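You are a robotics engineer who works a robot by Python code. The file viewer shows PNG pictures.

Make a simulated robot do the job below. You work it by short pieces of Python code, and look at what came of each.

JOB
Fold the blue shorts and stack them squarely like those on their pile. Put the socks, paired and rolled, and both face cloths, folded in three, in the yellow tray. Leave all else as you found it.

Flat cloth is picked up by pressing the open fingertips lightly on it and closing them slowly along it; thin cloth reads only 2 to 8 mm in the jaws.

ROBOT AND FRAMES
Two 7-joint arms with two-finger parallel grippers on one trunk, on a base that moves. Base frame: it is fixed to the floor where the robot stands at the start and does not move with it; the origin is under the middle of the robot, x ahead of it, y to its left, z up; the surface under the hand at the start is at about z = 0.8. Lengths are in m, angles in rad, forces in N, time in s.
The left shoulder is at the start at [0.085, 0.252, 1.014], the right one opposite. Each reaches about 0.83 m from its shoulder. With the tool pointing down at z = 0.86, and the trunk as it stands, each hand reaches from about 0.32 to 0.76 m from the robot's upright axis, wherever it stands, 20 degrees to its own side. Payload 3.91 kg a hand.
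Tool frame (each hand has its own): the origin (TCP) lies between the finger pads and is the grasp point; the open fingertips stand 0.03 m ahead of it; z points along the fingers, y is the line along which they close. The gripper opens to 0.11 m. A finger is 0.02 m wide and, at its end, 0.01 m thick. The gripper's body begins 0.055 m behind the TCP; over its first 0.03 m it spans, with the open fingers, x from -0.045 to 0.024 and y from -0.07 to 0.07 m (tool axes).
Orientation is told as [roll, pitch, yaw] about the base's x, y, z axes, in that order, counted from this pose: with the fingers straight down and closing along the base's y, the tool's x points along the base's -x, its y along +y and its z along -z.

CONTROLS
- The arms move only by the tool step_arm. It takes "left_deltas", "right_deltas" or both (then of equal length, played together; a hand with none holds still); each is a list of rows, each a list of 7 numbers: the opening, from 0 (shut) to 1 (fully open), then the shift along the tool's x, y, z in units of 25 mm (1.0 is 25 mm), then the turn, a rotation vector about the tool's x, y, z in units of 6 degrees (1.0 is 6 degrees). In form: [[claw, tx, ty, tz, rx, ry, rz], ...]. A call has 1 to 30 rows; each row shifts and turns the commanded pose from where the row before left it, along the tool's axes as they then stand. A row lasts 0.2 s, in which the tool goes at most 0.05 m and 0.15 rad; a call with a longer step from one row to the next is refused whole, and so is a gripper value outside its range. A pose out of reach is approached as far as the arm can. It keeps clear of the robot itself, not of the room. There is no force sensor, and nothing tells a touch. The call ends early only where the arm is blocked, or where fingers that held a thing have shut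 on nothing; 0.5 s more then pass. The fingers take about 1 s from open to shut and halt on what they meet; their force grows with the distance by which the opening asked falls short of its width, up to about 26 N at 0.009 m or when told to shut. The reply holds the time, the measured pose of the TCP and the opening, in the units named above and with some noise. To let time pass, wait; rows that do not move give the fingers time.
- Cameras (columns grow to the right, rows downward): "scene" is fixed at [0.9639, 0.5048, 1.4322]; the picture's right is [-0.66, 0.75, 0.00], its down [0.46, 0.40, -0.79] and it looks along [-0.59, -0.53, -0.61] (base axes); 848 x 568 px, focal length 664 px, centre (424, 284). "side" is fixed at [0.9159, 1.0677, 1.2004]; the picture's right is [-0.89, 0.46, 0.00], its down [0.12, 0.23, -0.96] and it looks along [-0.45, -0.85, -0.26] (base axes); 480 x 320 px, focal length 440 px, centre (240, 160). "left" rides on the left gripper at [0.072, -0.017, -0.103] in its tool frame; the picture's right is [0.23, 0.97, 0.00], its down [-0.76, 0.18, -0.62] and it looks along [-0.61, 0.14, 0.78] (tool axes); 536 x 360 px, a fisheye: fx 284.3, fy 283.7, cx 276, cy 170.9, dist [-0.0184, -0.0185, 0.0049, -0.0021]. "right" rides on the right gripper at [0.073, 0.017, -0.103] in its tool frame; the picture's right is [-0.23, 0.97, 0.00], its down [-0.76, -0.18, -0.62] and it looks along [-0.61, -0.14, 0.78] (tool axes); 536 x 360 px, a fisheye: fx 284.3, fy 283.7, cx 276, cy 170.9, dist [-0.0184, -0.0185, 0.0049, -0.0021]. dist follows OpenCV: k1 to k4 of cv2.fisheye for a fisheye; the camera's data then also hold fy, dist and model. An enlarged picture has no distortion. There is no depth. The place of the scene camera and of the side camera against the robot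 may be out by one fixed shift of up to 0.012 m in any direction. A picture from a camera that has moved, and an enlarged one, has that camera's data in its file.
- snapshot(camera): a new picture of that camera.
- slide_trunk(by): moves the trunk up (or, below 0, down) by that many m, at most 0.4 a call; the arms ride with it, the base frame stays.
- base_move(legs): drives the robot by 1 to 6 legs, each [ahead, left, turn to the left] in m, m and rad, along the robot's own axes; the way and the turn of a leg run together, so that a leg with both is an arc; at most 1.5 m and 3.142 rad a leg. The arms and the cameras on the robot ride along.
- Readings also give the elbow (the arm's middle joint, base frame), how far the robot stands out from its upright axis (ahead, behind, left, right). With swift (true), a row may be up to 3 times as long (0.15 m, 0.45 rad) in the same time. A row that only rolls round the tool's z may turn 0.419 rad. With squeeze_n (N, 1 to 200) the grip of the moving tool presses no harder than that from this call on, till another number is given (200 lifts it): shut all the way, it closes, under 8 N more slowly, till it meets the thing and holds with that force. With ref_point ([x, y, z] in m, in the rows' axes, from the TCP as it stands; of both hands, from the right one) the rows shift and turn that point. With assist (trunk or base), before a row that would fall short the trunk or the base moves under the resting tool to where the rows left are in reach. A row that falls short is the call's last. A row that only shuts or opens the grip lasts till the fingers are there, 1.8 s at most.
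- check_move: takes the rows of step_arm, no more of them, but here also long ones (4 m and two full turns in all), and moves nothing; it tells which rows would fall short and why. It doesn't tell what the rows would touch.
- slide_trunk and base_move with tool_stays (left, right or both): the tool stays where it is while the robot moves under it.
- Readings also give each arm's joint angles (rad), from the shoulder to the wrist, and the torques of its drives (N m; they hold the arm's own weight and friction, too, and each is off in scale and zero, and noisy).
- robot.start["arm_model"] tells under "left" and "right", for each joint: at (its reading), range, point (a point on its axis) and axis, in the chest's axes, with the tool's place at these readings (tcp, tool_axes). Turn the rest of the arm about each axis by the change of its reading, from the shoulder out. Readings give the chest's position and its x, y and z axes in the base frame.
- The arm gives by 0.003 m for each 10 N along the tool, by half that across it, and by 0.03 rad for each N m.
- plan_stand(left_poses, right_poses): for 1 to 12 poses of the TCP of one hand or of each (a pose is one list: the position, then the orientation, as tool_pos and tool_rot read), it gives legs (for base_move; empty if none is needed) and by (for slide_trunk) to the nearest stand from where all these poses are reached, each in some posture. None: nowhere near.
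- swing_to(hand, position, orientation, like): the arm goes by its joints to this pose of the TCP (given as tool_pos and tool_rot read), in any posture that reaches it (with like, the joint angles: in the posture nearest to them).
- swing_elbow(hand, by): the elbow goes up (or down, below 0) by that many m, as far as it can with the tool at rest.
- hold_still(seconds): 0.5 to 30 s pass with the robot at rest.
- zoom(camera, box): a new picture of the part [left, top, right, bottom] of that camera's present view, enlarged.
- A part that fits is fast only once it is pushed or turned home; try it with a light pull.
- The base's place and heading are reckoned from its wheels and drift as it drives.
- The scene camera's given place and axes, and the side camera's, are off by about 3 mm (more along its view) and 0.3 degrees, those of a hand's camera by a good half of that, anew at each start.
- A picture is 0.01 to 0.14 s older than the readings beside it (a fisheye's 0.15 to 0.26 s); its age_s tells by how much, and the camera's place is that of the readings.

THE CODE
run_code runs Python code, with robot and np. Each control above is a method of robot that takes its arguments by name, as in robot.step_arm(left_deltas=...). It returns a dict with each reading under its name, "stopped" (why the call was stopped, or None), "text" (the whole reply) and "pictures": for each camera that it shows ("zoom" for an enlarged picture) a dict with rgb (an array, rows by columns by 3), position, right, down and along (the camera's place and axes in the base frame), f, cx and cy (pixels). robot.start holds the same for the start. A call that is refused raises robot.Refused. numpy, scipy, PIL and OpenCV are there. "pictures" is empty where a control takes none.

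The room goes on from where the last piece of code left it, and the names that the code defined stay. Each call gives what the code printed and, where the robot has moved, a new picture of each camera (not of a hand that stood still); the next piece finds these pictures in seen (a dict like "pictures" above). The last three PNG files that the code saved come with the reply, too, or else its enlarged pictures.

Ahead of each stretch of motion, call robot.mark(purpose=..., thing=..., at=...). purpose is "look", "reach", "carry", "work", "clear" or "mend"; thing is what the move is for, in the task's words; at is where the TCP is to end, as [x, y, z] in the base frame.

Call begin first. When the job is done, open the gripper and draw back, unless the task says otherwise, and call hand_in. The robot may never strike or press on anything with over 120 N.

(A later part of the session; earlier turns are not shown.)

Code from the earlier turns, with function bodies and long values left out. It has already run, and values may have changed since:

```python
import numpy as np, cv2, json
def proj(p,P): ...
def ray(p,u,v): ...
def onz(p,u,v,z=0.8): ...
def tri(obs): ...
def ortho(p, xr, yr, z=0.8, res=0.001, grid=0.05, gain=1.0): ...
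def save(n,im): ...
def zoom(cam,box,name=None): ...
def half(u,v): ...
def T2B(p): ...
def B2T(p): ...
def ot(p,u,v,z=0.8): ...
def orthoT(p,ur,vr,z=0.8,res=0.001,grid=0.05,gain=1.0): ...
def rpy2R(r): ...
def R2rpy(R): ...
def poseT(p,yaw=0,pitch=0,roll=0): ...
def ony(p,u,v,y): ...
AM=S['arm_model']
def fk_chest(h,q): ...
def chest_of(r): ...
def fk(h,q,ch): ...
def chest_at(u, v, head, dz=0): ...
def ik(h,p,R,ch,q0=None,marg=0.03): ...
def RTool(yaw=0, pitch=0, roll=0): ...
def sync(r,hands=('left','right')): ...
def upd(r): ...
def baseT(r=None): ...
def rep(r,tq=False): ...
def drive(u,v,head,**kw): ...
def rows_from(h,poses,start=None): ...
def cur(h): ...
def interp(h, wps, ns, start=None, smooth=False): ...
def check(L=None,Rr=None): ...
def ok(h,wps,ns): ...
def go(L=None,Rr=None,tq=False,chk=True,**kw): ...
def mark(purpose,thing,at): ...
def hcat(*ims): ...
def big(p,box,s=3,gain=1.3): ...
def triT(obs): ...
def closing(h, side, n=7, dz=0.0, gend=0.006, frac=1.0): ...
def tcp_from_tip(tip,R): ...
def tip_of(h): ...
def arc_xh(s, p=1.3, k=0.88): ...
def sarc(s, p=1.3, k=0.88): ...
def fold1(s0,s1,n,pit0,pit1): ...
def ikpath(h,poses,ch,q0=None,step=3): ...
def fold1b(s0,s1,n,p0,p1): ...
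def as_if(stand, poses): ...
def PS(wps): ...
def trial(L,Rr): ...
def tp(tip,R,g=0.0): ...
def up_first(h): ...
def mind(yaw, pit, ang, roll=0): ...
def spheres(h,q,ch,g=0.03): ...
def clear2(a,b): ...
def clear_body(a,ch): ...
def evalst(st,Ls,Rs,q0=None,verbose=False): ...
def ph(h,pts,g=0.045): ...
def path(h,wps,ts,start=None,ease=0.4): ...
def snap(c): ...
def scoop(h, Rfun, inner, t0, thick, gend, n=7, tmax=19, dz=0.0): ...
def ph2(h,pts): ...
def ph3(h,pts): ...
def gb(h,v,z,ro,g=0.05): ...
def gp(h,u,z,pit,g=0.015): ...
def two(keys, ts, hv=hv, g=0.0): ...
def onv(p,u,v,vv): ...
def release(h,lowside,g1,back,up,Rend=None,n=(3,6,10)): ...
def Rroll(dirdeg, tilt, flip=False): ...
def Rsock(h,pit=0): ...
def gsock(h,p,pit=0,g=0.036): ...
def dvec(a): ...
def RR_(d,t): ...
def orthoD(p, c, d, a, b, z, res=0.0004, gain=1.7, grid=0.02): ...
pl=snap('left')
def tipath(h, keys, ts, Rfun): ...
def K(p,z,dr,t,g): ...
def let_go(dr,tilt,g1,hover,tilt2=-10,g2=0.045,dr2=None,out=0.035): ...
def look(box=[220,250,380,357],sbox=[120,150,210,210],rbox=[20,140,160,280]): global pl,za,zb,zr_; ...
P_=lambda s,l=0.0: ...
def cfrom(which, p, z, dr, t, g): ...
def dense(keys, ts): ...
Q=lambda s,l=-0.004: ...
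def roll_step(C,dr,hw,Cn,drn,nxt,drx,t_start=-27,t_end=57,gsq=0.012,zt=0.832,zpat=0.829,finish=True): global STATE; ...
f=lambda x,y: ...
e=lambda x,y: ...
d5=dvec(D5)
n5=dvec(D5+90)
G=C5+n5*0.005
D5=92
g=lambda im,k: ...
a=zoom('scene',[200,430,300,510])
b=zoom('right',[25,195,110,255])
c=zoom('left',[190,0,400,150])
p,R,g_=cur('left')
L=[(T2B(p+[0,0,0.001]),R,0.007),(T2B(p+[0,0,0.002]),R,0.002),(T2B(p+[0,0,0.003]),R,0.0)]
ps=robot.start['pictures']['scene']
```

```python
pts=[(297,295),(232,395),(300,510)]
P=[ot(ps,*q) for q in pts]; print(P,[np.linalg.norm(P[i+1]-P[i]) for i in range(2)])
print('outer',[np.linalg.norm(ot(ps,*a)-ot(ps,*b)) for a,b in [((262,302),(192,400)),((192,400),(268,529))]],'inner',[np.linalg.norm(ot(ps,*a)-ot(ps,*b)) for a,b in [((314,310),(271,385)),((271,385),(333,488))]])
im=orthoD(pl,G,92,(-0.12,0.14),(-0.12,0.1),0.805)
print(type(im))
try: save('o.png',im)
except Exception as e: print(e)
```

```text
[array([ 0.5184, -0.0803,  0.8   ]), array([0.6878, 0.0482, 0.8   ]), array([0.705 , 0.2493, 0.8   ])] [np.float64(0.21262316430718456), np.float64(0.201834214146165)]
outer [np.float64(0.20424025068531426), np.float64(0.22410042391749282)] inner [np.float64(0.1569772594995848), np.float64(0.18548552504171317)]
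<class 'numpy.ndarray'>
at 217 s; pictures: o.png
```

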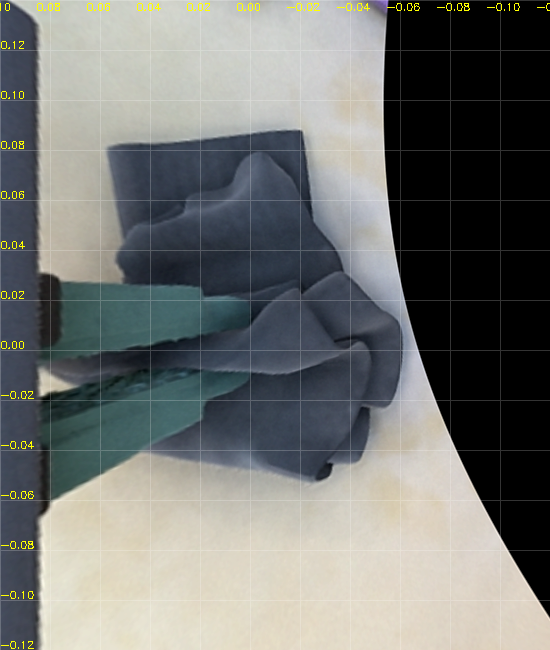

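```python
t0=tip_of('left')
L=tipath('left',[K(t0,t0[2],D5,0,0.0),K(t0-d5*0.008,0.845,D5,6,0.0)],[0,5],RR_)
mark('work','socks',B2T(L[-1][0])); r=go(L)
look(box=[190,390,350,497], sbox=[75,175,165,235])
a=zoom('scene',[195,420,315,510]); save('a.png',g(a['rgb'],2.0))
```

```text
t=218.3 stop=None base=[  0.0344   0.1127 -27.4968] chest=[0.096 0.08  1.029]
 l T=[0.6914 0.1847 0.8751] gap=0.0095 err(mm)=[-0.9 -1.7  0.3] rot=0.6 q=[ 2.41  1.07 -1.74  1.67 -1.42  1.51  1.1 ]
 r T=[ 0.3595 -0.2806  0.9502] gap=0.0542 err(mm)=[-0.5 -0.6  0.2] rot=0.3 q=[ 2.34  0.78 -1.39  1.96  1.79 -1.8  -1.46]
at 218 s; pictures: scene, left, side, z1.png, z2.png, a.png
```

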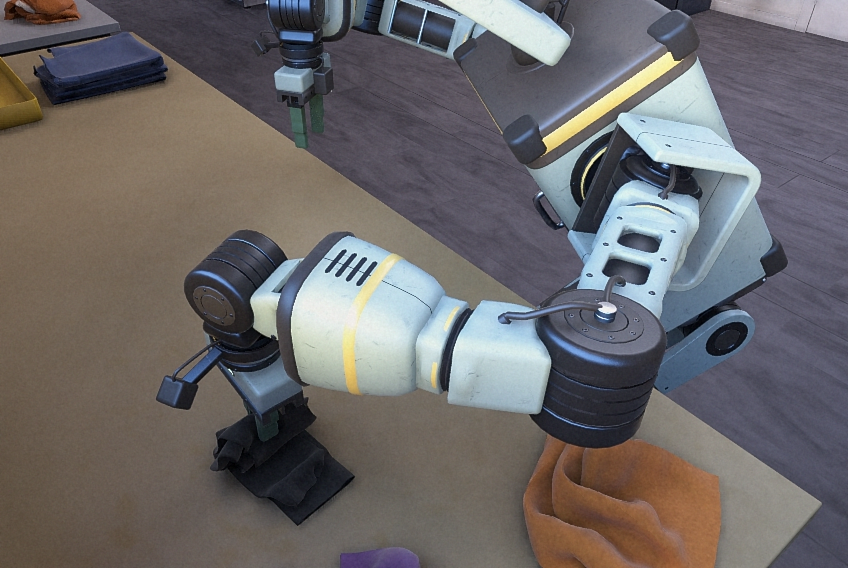

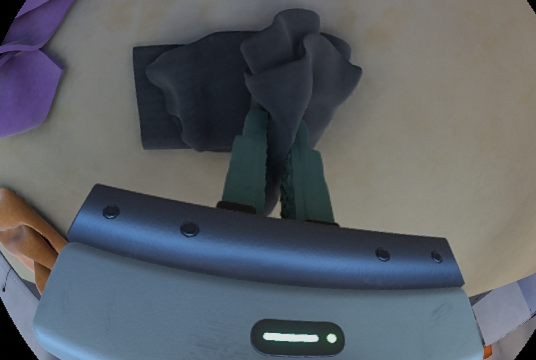

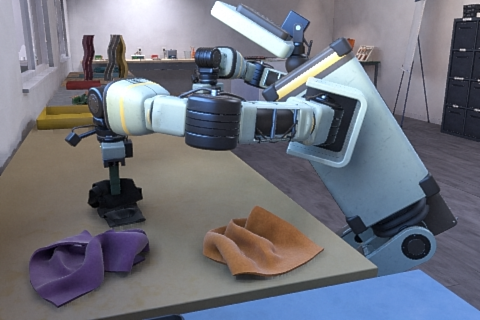

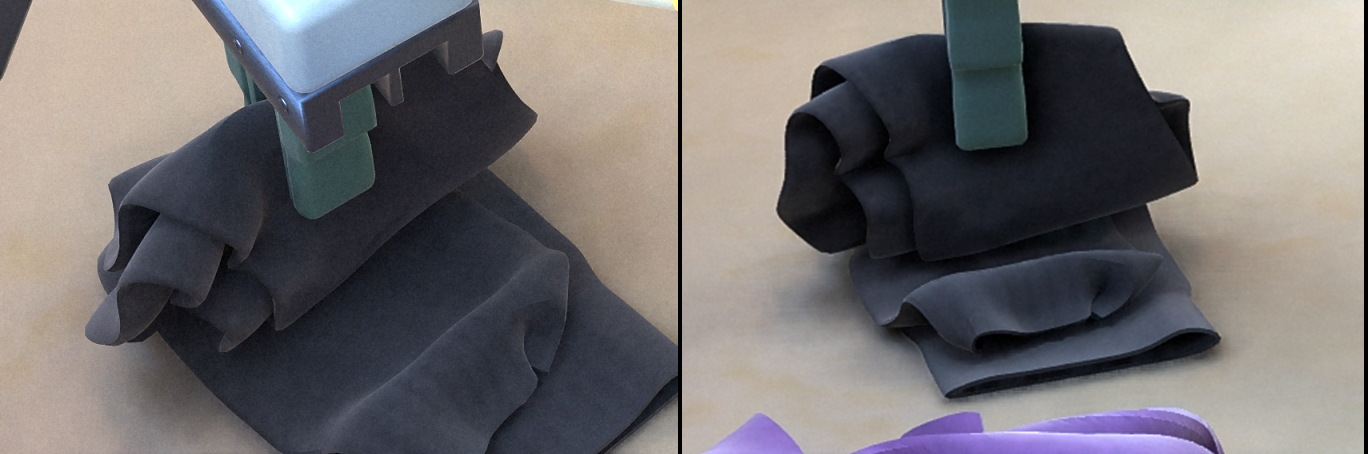

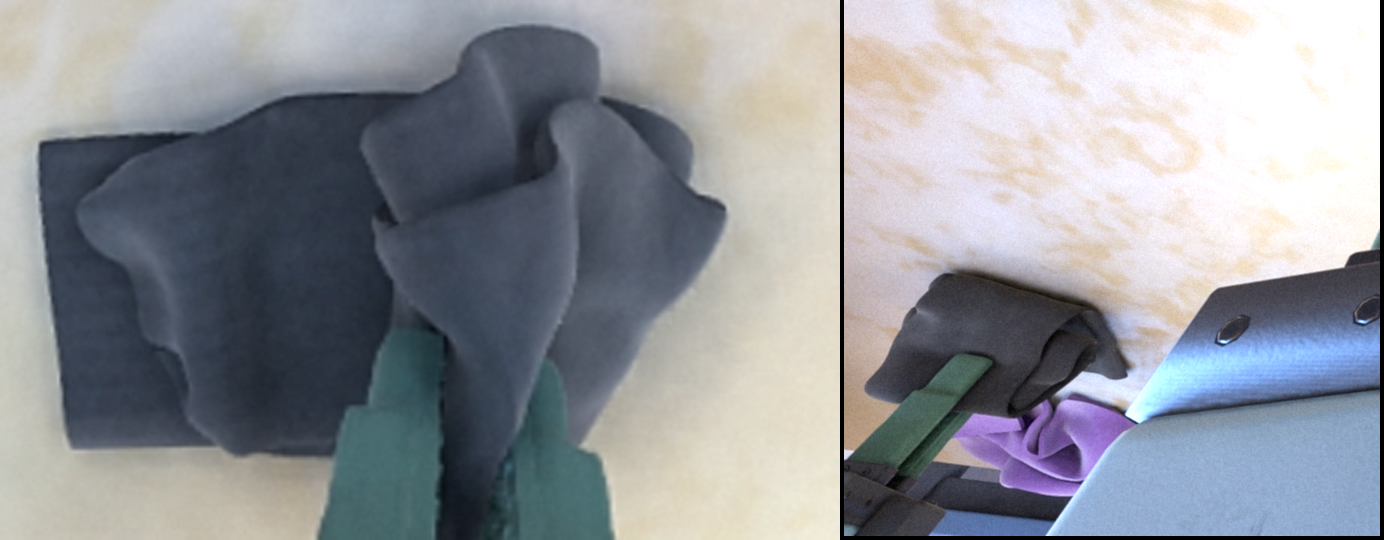

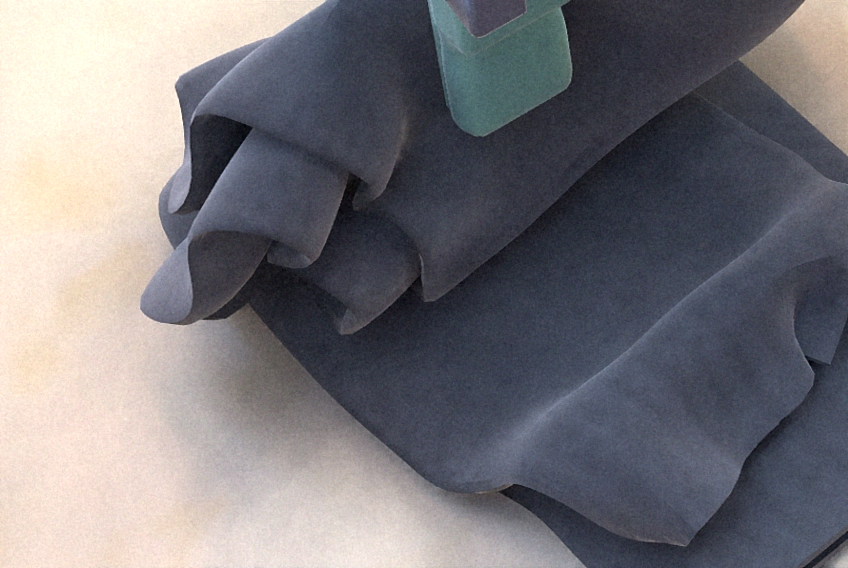

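```python
b=zoom('right',[60,205,110,255]); bb=b['rgb'].astype(float); save('b.png',np.clip(255*(bb/140)**1.0,0,255).astype(np.uint8))
c=zoom('side',[82,172,152,222]); save('c.png',np.clip(255*(c['rgb']/110.)**0.8,0,255).astype(np.uint8))
print(B2T(b['position']))
for h in ('left','right'): print(h,np.round(AM[h]['range'],2).tolist())
```

```text
[ 0.38766689 -0.34886851  1.0538    ]
left [[-1.15, 2.97], [-0.4, 2.57], [-2.57, 2.57], [0.03, 2.51], [-2.86, 2.86], [-2.01, 2.01], [-3.0, 3.0]]
right [[-1.15, 2.97], [-0.4, 2.57], [-2.57, 2.57], [0.03, 2.51], [-2.86, 2.86], [-2.01, 2.01], [-3.0, 3.0]]
at 218 s; pictures: b.png, c.png
```

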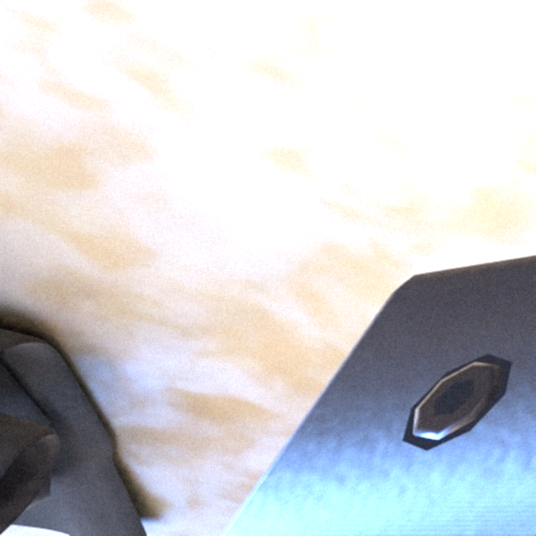

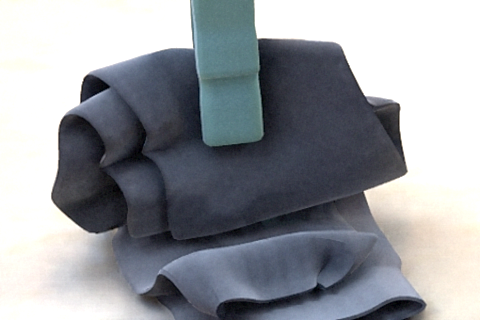

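```python
acc=None
for i in range(4):
    b=zoom('right',[35,205,95,265]); acc=b['rgb'].astype(float) if acc is None else acc+b['rgb']
bb=acc/4
save('b.png',cv2.resize(np.clip(255*(bb/120),0,255).astype(np.uint8),None,fx=1.8,fy=1.8,interpolation=cv2.INTER_CUBIC))
```

```text
at 218 s; pictures: b.png
```

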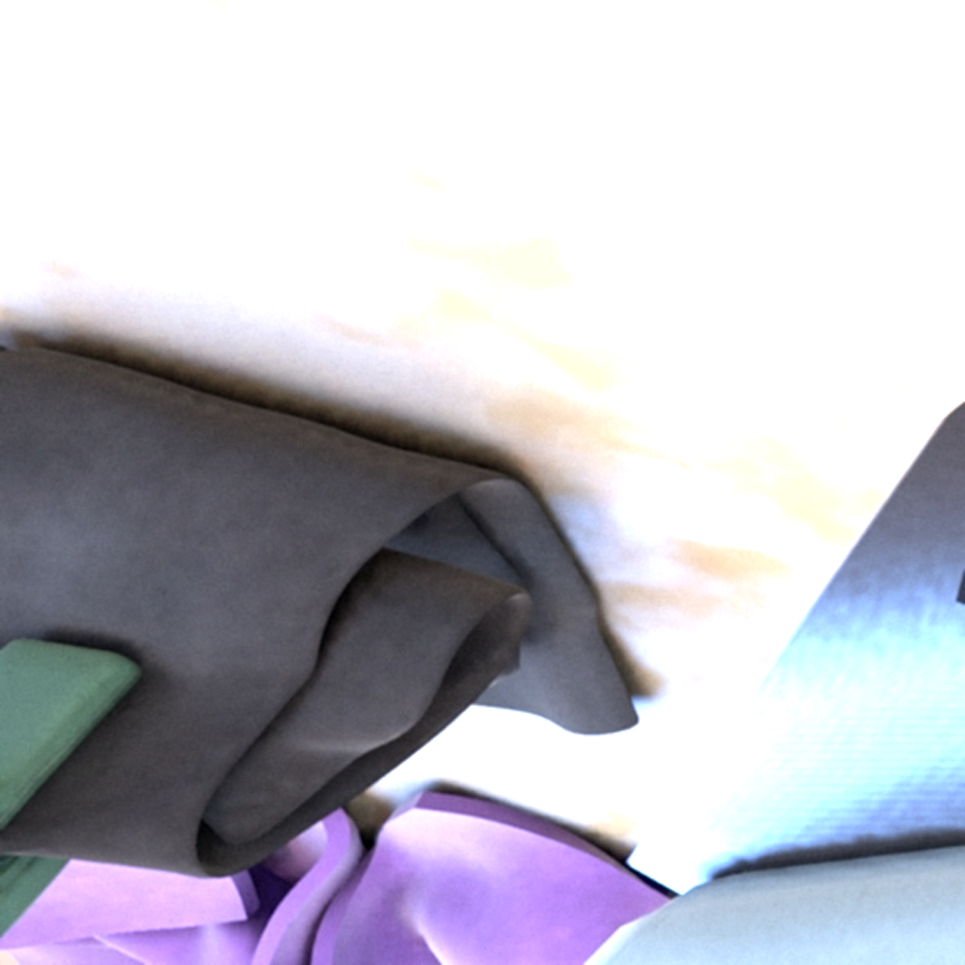

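```python
t0=tip_of('left')
L=tipath('left',[K(t0,t0[2],D5,6,0.0),K(G-d5*0.028,0.855,D5,26,0.0),K(G-d5*0.052,0.850,D5,46,0.0),K(G-d5*0.044,0.827,D5,58,0.0)],[0,3,6,10],RR_)
mark('work','socks',B2T(L[-1][0])); r=go(L)
STATE=[D5,58,r['left_finger_gap']]
look(box=[170,370,350,497], sbox=[75,175,165,235])
```

```text
t=220.8 stop=None base=[  0.0344   0.1127 -27.4968] chest=[0.096 0.08  1.029]
 l T=[0.6916 0.1663 0.8427] gap=0.0088 err(mm)=[-1.3 -1.5 -0.2] rot=0.3 q=[ 1.95  1.36 -1.52  1.71 -0.73  0.76  0.39]
 r T=[ 0.3595 -0.2807  0.9502] gap=0.0542 err(mm)=[-0.5 -0.7  0.2] rot=0.3 q=[ 2.34  0.78 -1.39  1.96  1.79 -1.8  -1.46]
at 221 s; pictures: scene, left, side, z1.png, z2.png
```

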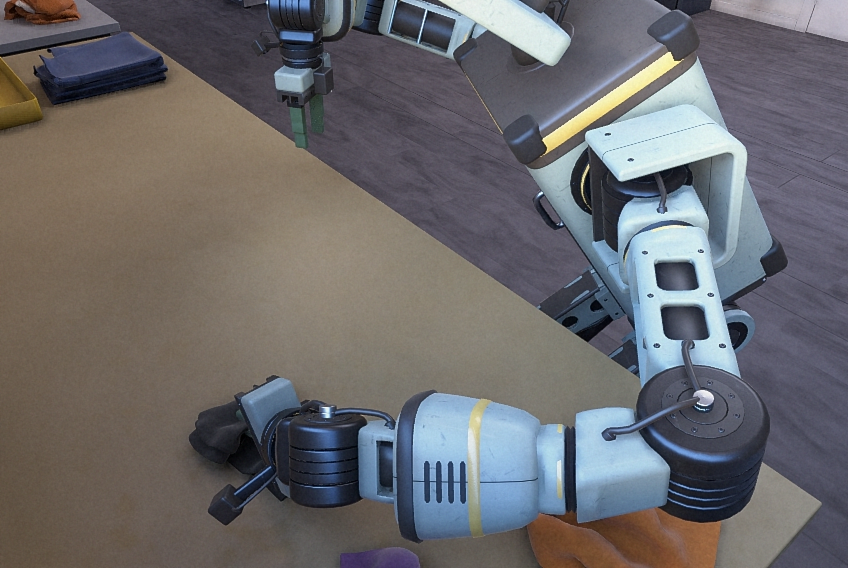

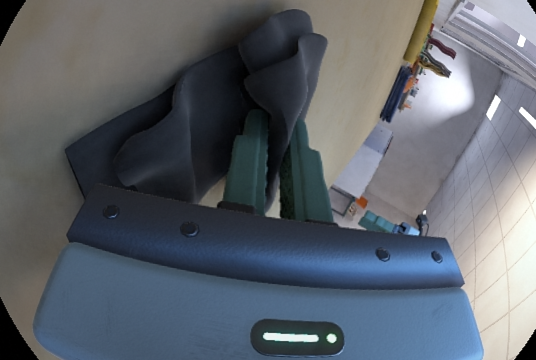

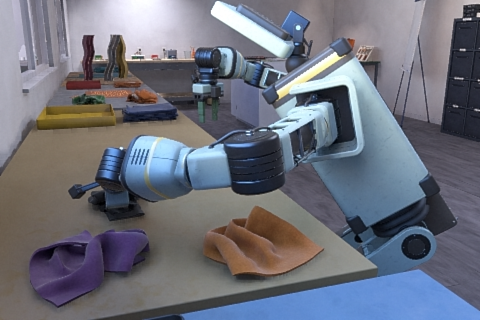

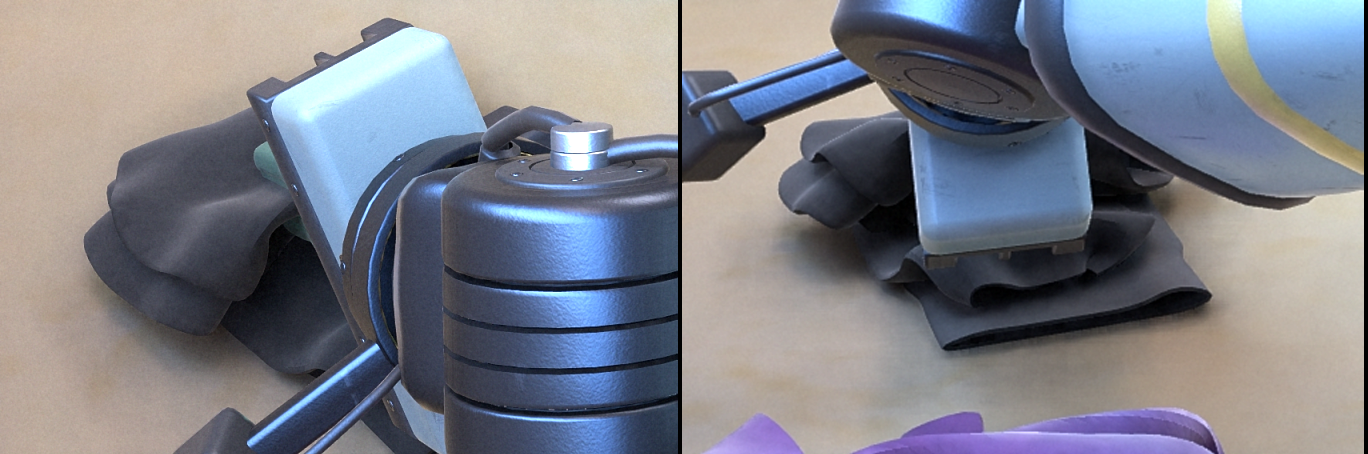

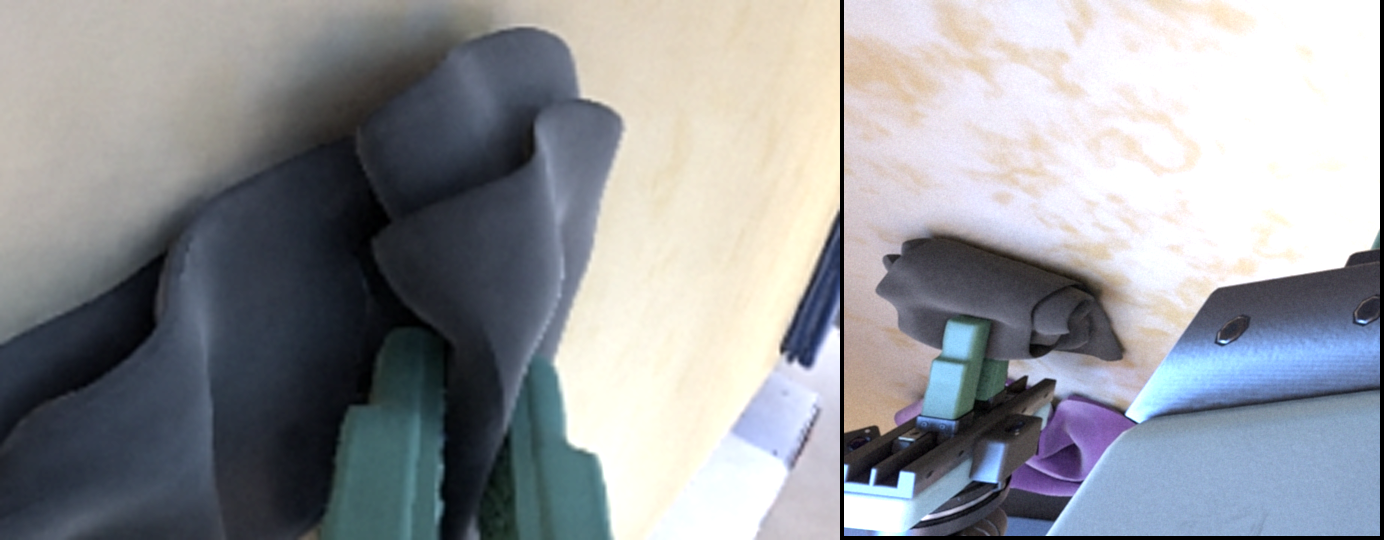

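```python
e=tip_of('left'); e[2]=0
L,STATE=dense([('R',e+d5*0.002,0.838,D5,36,0.030),('R',e+d5*0.007,0.836,D5,12,0.046),('R',e+d5*0.009,0.828,D5,-3,0.054),('R',e-d5*0.012,0.864,D5,-13,0.062),('R',e-d5*0.04,0.870,D5,-21,0.068)],[3,3,3,3,2])
mark('work','socks',B2T(L[-1][0])); r=go(L)
look(box=[170,370,350,497], sbox=[75,170,165,230])
save('o.png',orthoD(pl,G,92,(-0.14,0.10),(-0.10,0.1),0.81))
```

```text
t=224.3 stop=None base=[  0.0344   0.1127 -27.4968] chest=[0.096 0.08  1.028]
 l T=[0.6931 0.1224 0.9109] gap=0.0679 err(mm)=[-1.4 -1.   0.7] rot=0.2 q=[ 2.5   0.64 -1.88  1.38 -1.43  1.86  1.2 ]
 r T=[ 0.3594 -0.2805  0.9502] gap=0.0542 err(mm)=[-0.6 -0.5  0.2] rot=0.3 q=[ 2.34  0.78 -1.39  1.96  1.8  -1.8  -1.46]
at 224 s; pictures: scene, left, side, z1.png, z2.png, o.png
```

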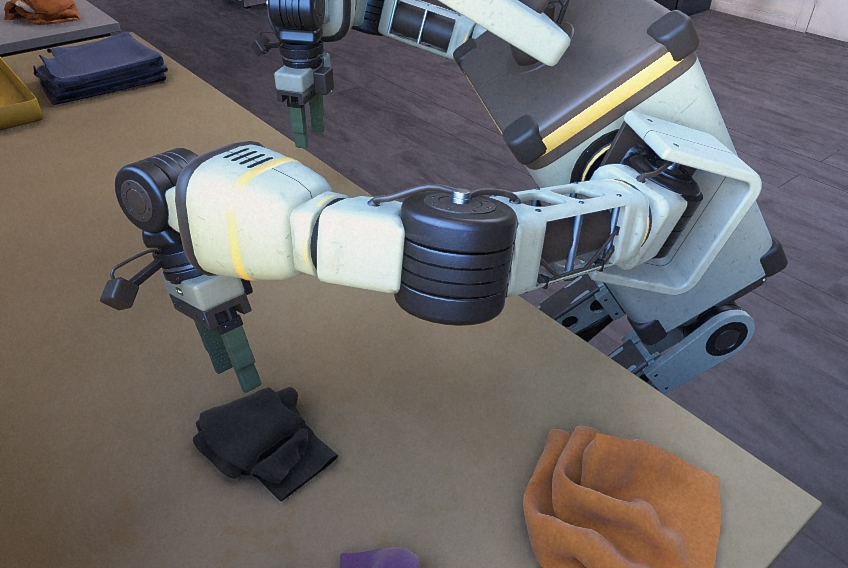

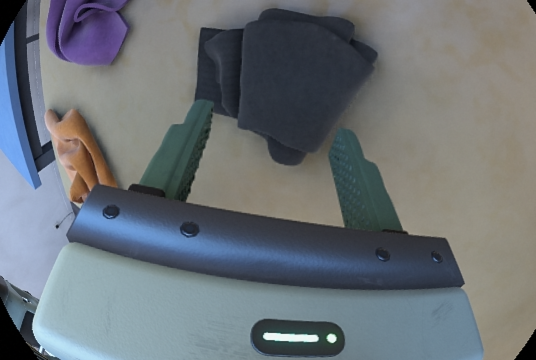

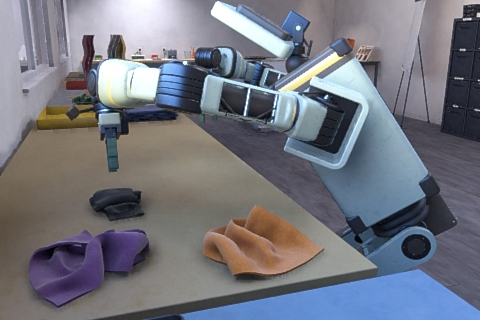

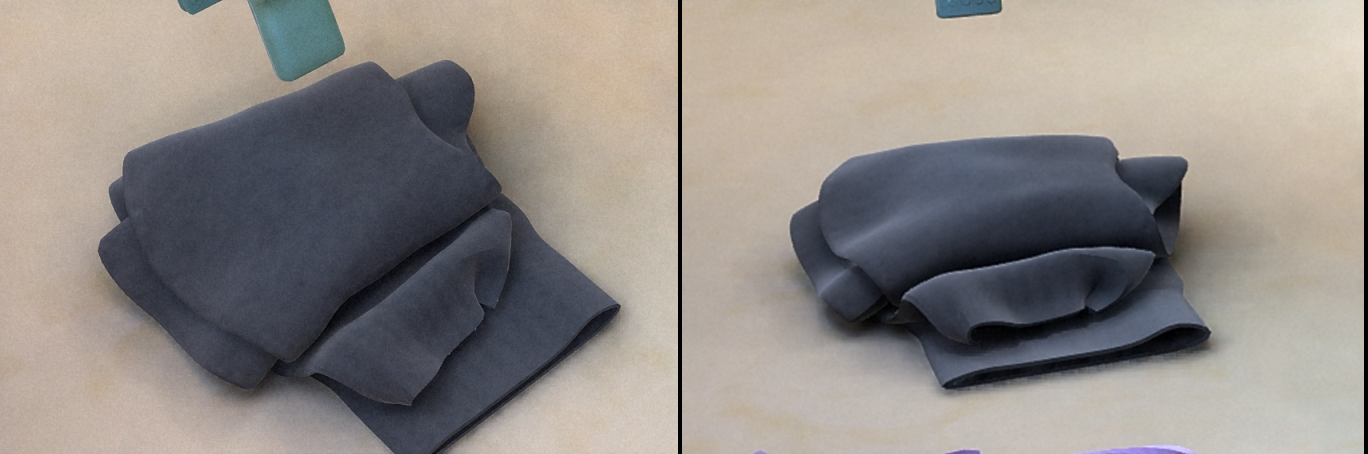

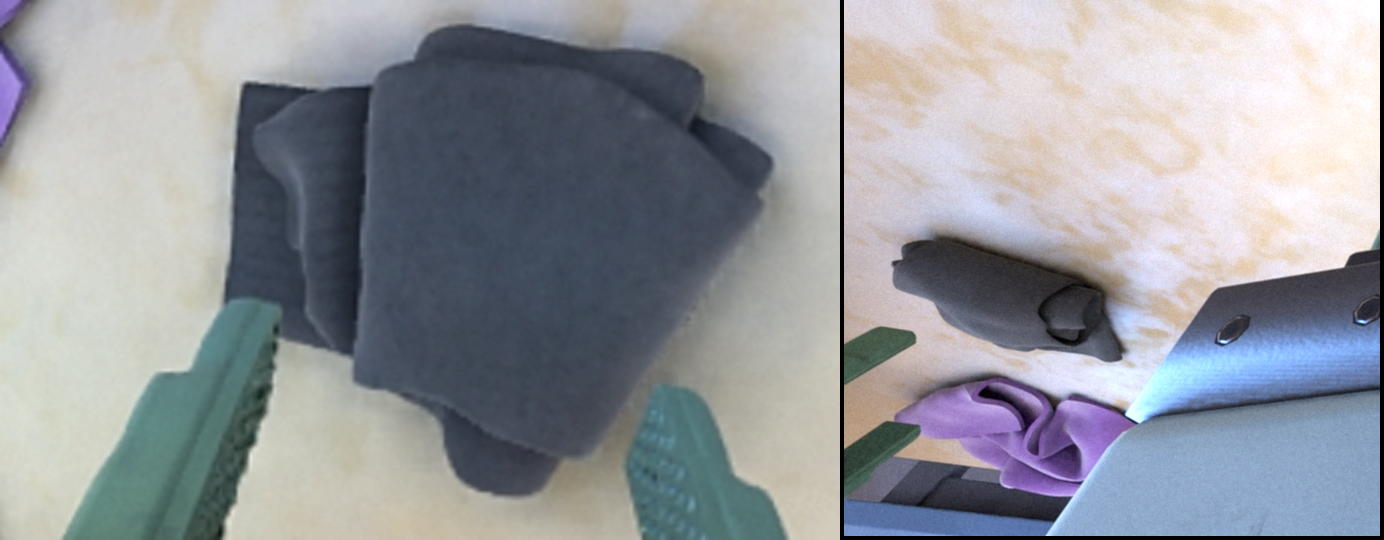

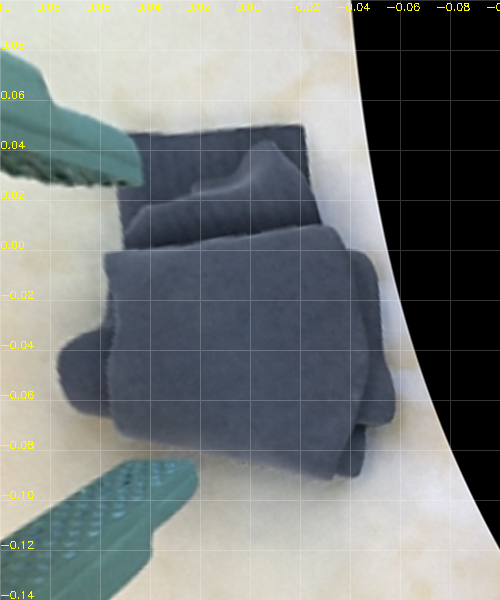

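```python
D6=94; d6=dvec(D6); G6=G+n5*0.009
L,STATE=dense([('F',G6+d6*0.012,0.858,D6,-15,0.098),('F',G6+d6*0.012,0.817,D6,-10,0.102)],[3,4])
mark('reach','socks',B2T(L[-1][0])); r=go(L)
look(box=[170,370,350,497], sbox=[75,170,165,230])
```

```text
t=226.0 stop=None base=[  0.0344   0.1127 -27.4968] chest=[0.096 0.08  1.028]
 l T=[0.6851 0.1419 0.8378] gap=0.1004 err(mm)=[-1.2 -0.8  0.1] rot=0.4 q=[ 2.39  0.82 -1.86  1.57 -1.48  1.61  1.27]
 r T=[ 0.3594 -0.2805  0.9503] gap=0.0542 err(mm)=[-0.6 -0.5  0.3] rot=0.3 q=[ 2.34  0.78 -1.39  1.96  1.8  -1.8  -1.46]
at 226 s; pictures: scene, left, side, z1.png, z2.png
```

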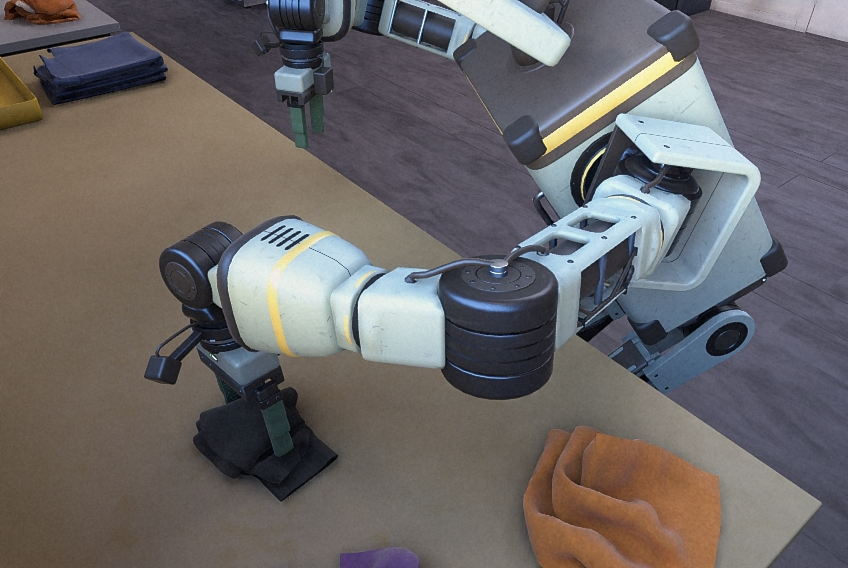

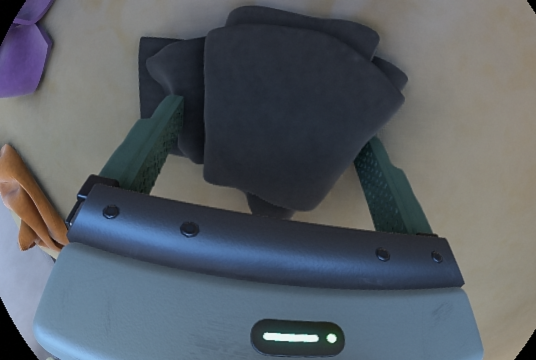

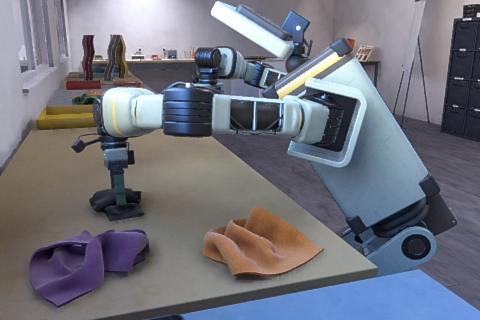

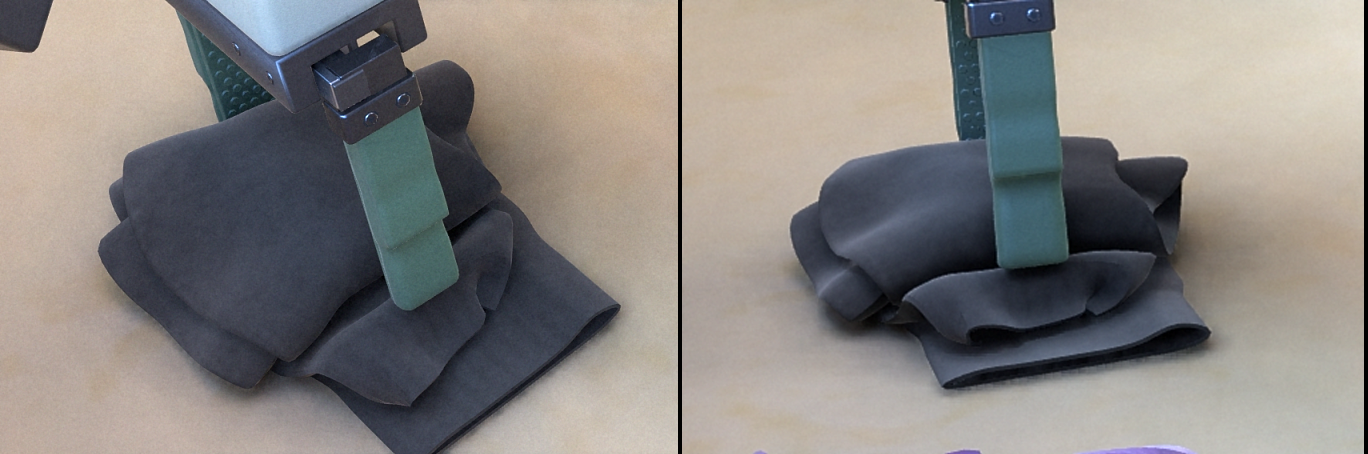

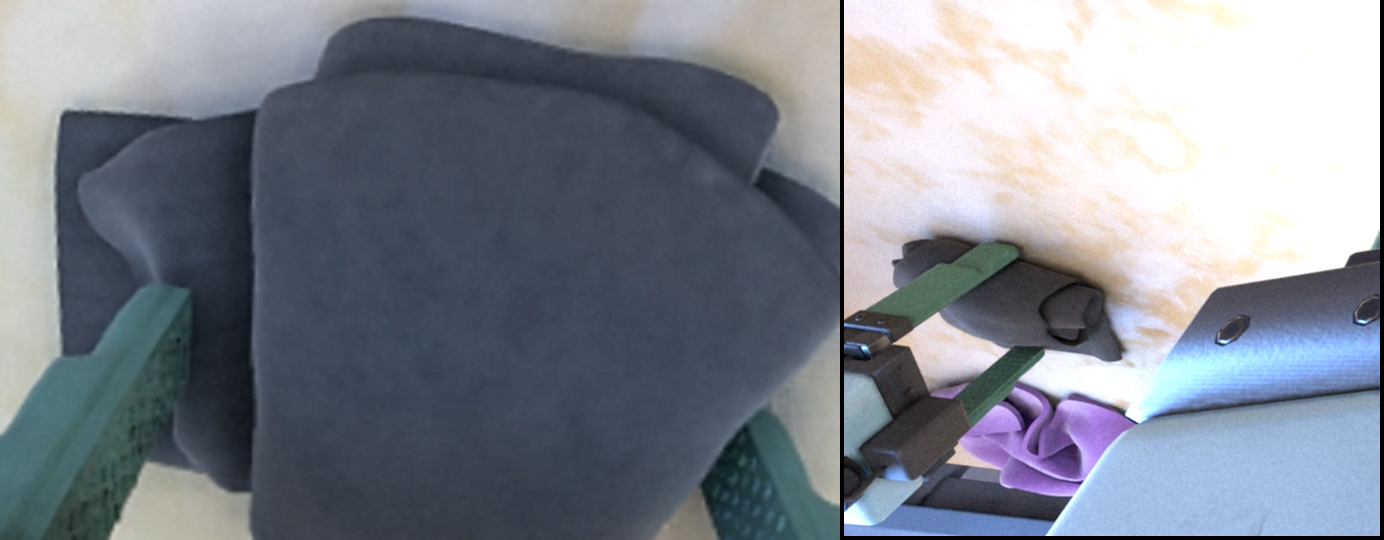

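```python
L,STATE=dense([('F',G6-d6*0.001,0.812,D6,-9,0.080),('F',G6-d6*0.014,0.813,D6,-13,0.052),('F',G6-d6*0.022,0.817,D6,-18,0.032)],[3,3,3])
mark('work','socks',B2T(L[-1][0])); r=go(L)
look(box=[170,370,350,497], sbox=[75,170,165,230])
```

```text
t=228.1 stop=None base=[  0.0344   0.1127 -27.4968] chest=[0.096 0.08  1.027]
 l T=[0.6853 0.1381 0.8407] gap=0.0315 err(mm)=[-1.3 -1.5  0.1] rot=0.1 q=[ 2.42  0.73 -1.92  1.5  -1.47  1.7   1.28]
 r T=[ 0.3594 -0.2807  0.9504] gap=0.0542 err(mm)=[-0.6 -0.7  0.4] rot=0.3 q=[ 2.34  0.78 -1.38  1.96  1.8  -1.8  -1.46]
at 228 s; pictures: scene, left, side, z1.png, z2.png
```

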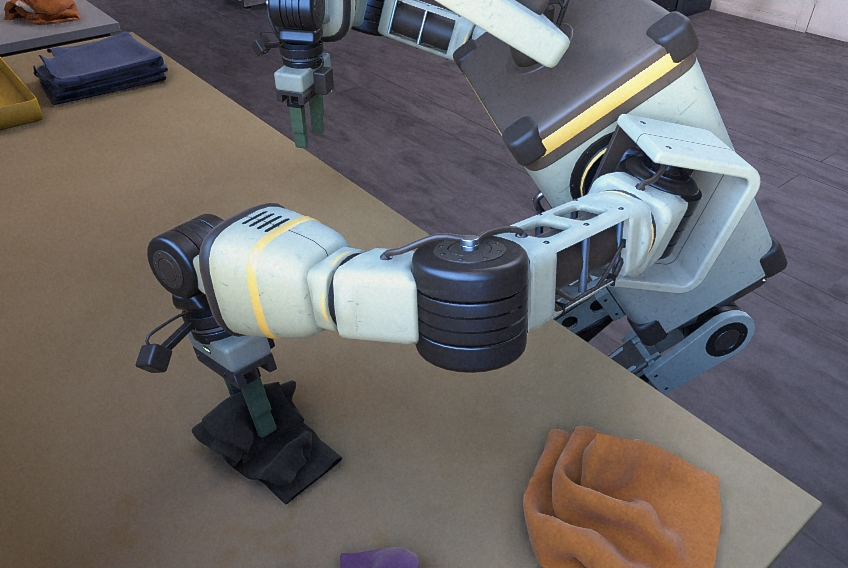

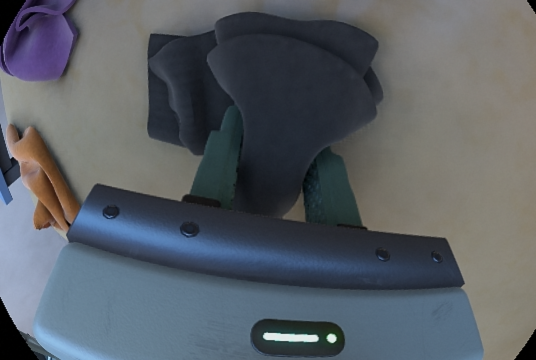

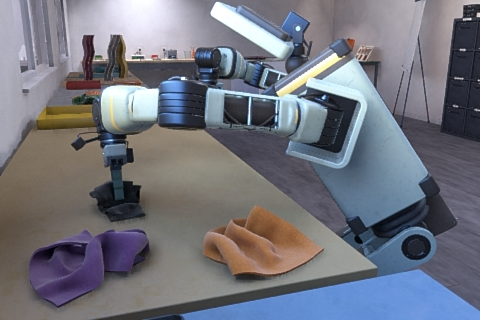

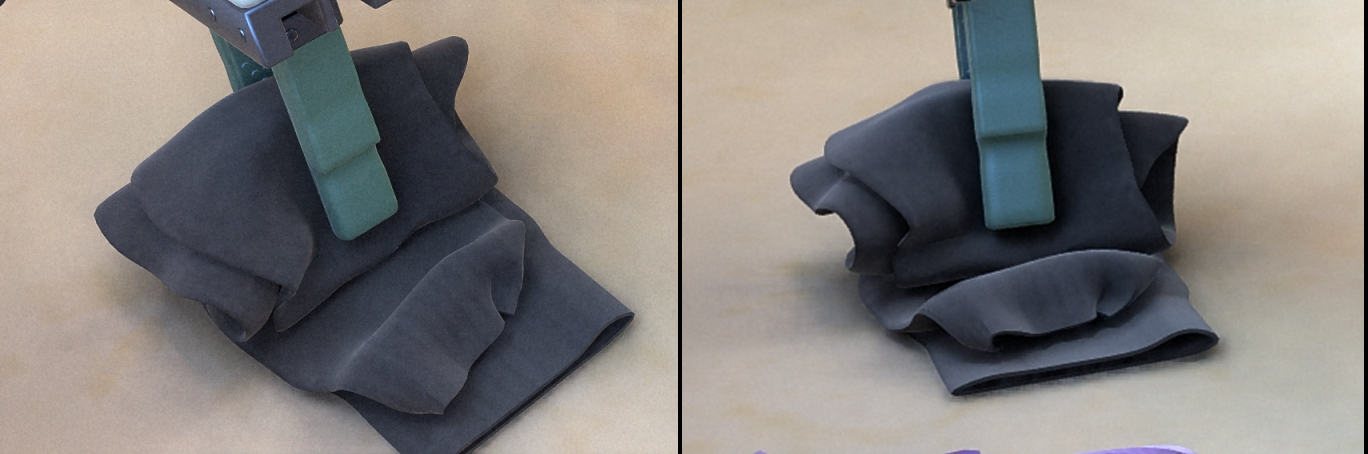

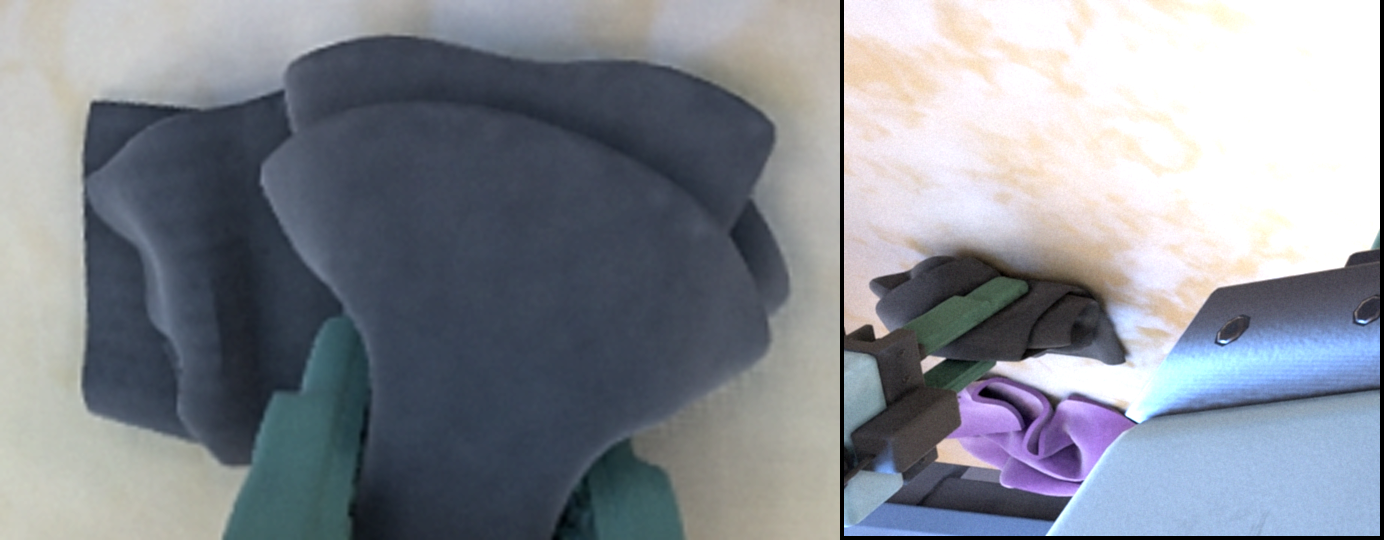

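```python
t0=tip_of('left')
L=tipath('left',[K(t0,t0[2],D6,-18,0.030),K(G6-d6*0.036,0.826,D6,2,0.018),K(G6-d6*0.028,0.834,D6,30,0.016),K(G6-d6*0.012,0.828,D6,58,0.016)],[0,3,7,11],RR_)
mark('work','socks',B2T(L[-1][0])); r=go(L); STATE=[D6,58,r['left_finger_gap']]
look(box=[170,370,350,497], sbox=[75,170,165,230])
```

```text
t=230.8 stop=None base=[  0.0345   0.1127 -27.4968] chest=[0.096 0.08  1.027]
 l T=[0.6813 0.1981 0.8447] gap=0.0178 err(mm)=[-1.  -1.3  0.8] rot=0.5 q=[ 2.03  1.46 -1.61  1.77 -0.7   0.75  0.38]
 r T=[ 0.3595 -0.2807  0.9502] gap=0.0542 err(mm)=[-0.5 -0.7  0.2] rot=0.3 q=[ 2.34  0.78 -1.38  1.96  1.8  -1.8  -1.46]
at 231 s; pictures: scene, left, side, z1.png, z2.png
```

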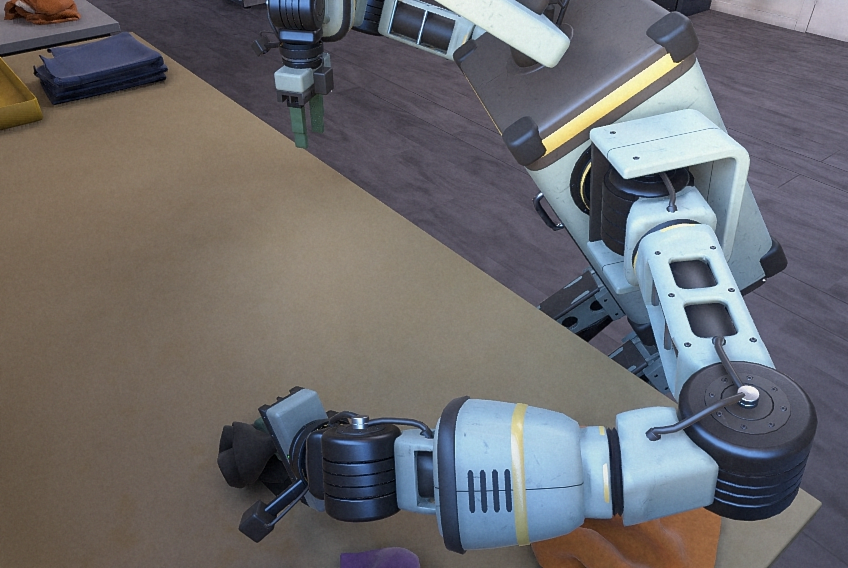

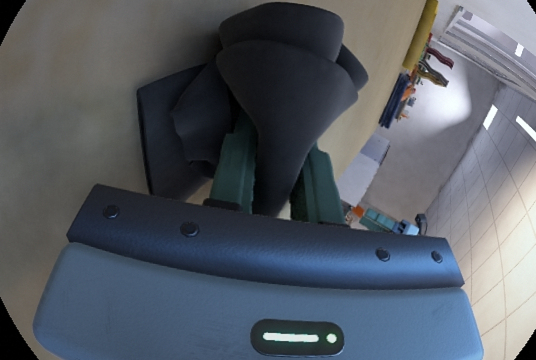

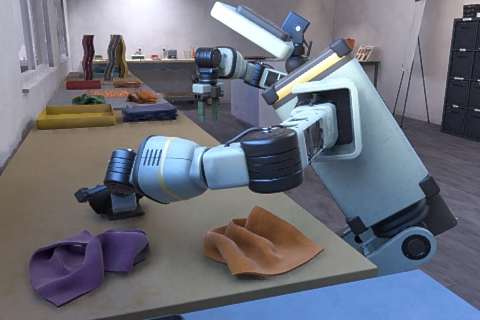

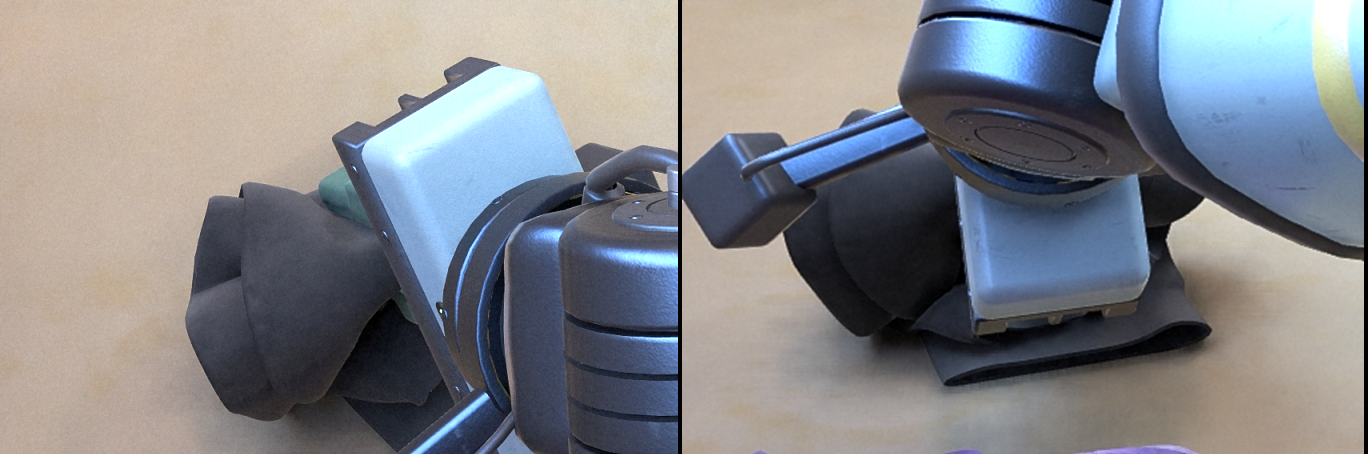

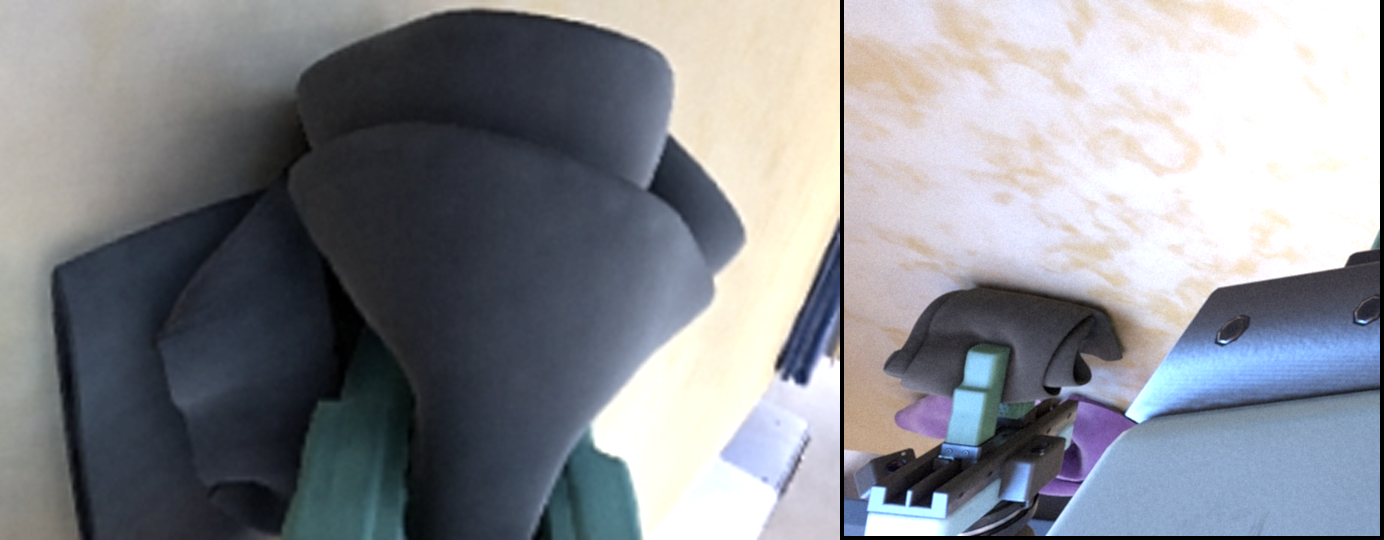

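```python
def zavg(cam,box,n=4,white=120,s=1.8):
    acc=0
    for i in range(n):
        b=zoom(cam,box); acc=acc+b['rgb'].astype(float)
    return cv2.resize(np.clip(255*(acc/n/white),0,255).astype(np.uint8),None,fx=s,fy=s,interpolation=cv2.INTER_CUBIC)
save('b.png',zavg('right',[35,205,95,265]))
save('a.png',zavg('scene',[205,405,315,505],white=110,s=1.3))
```

```text
at 233 s; pictures: b.png, a.png
```

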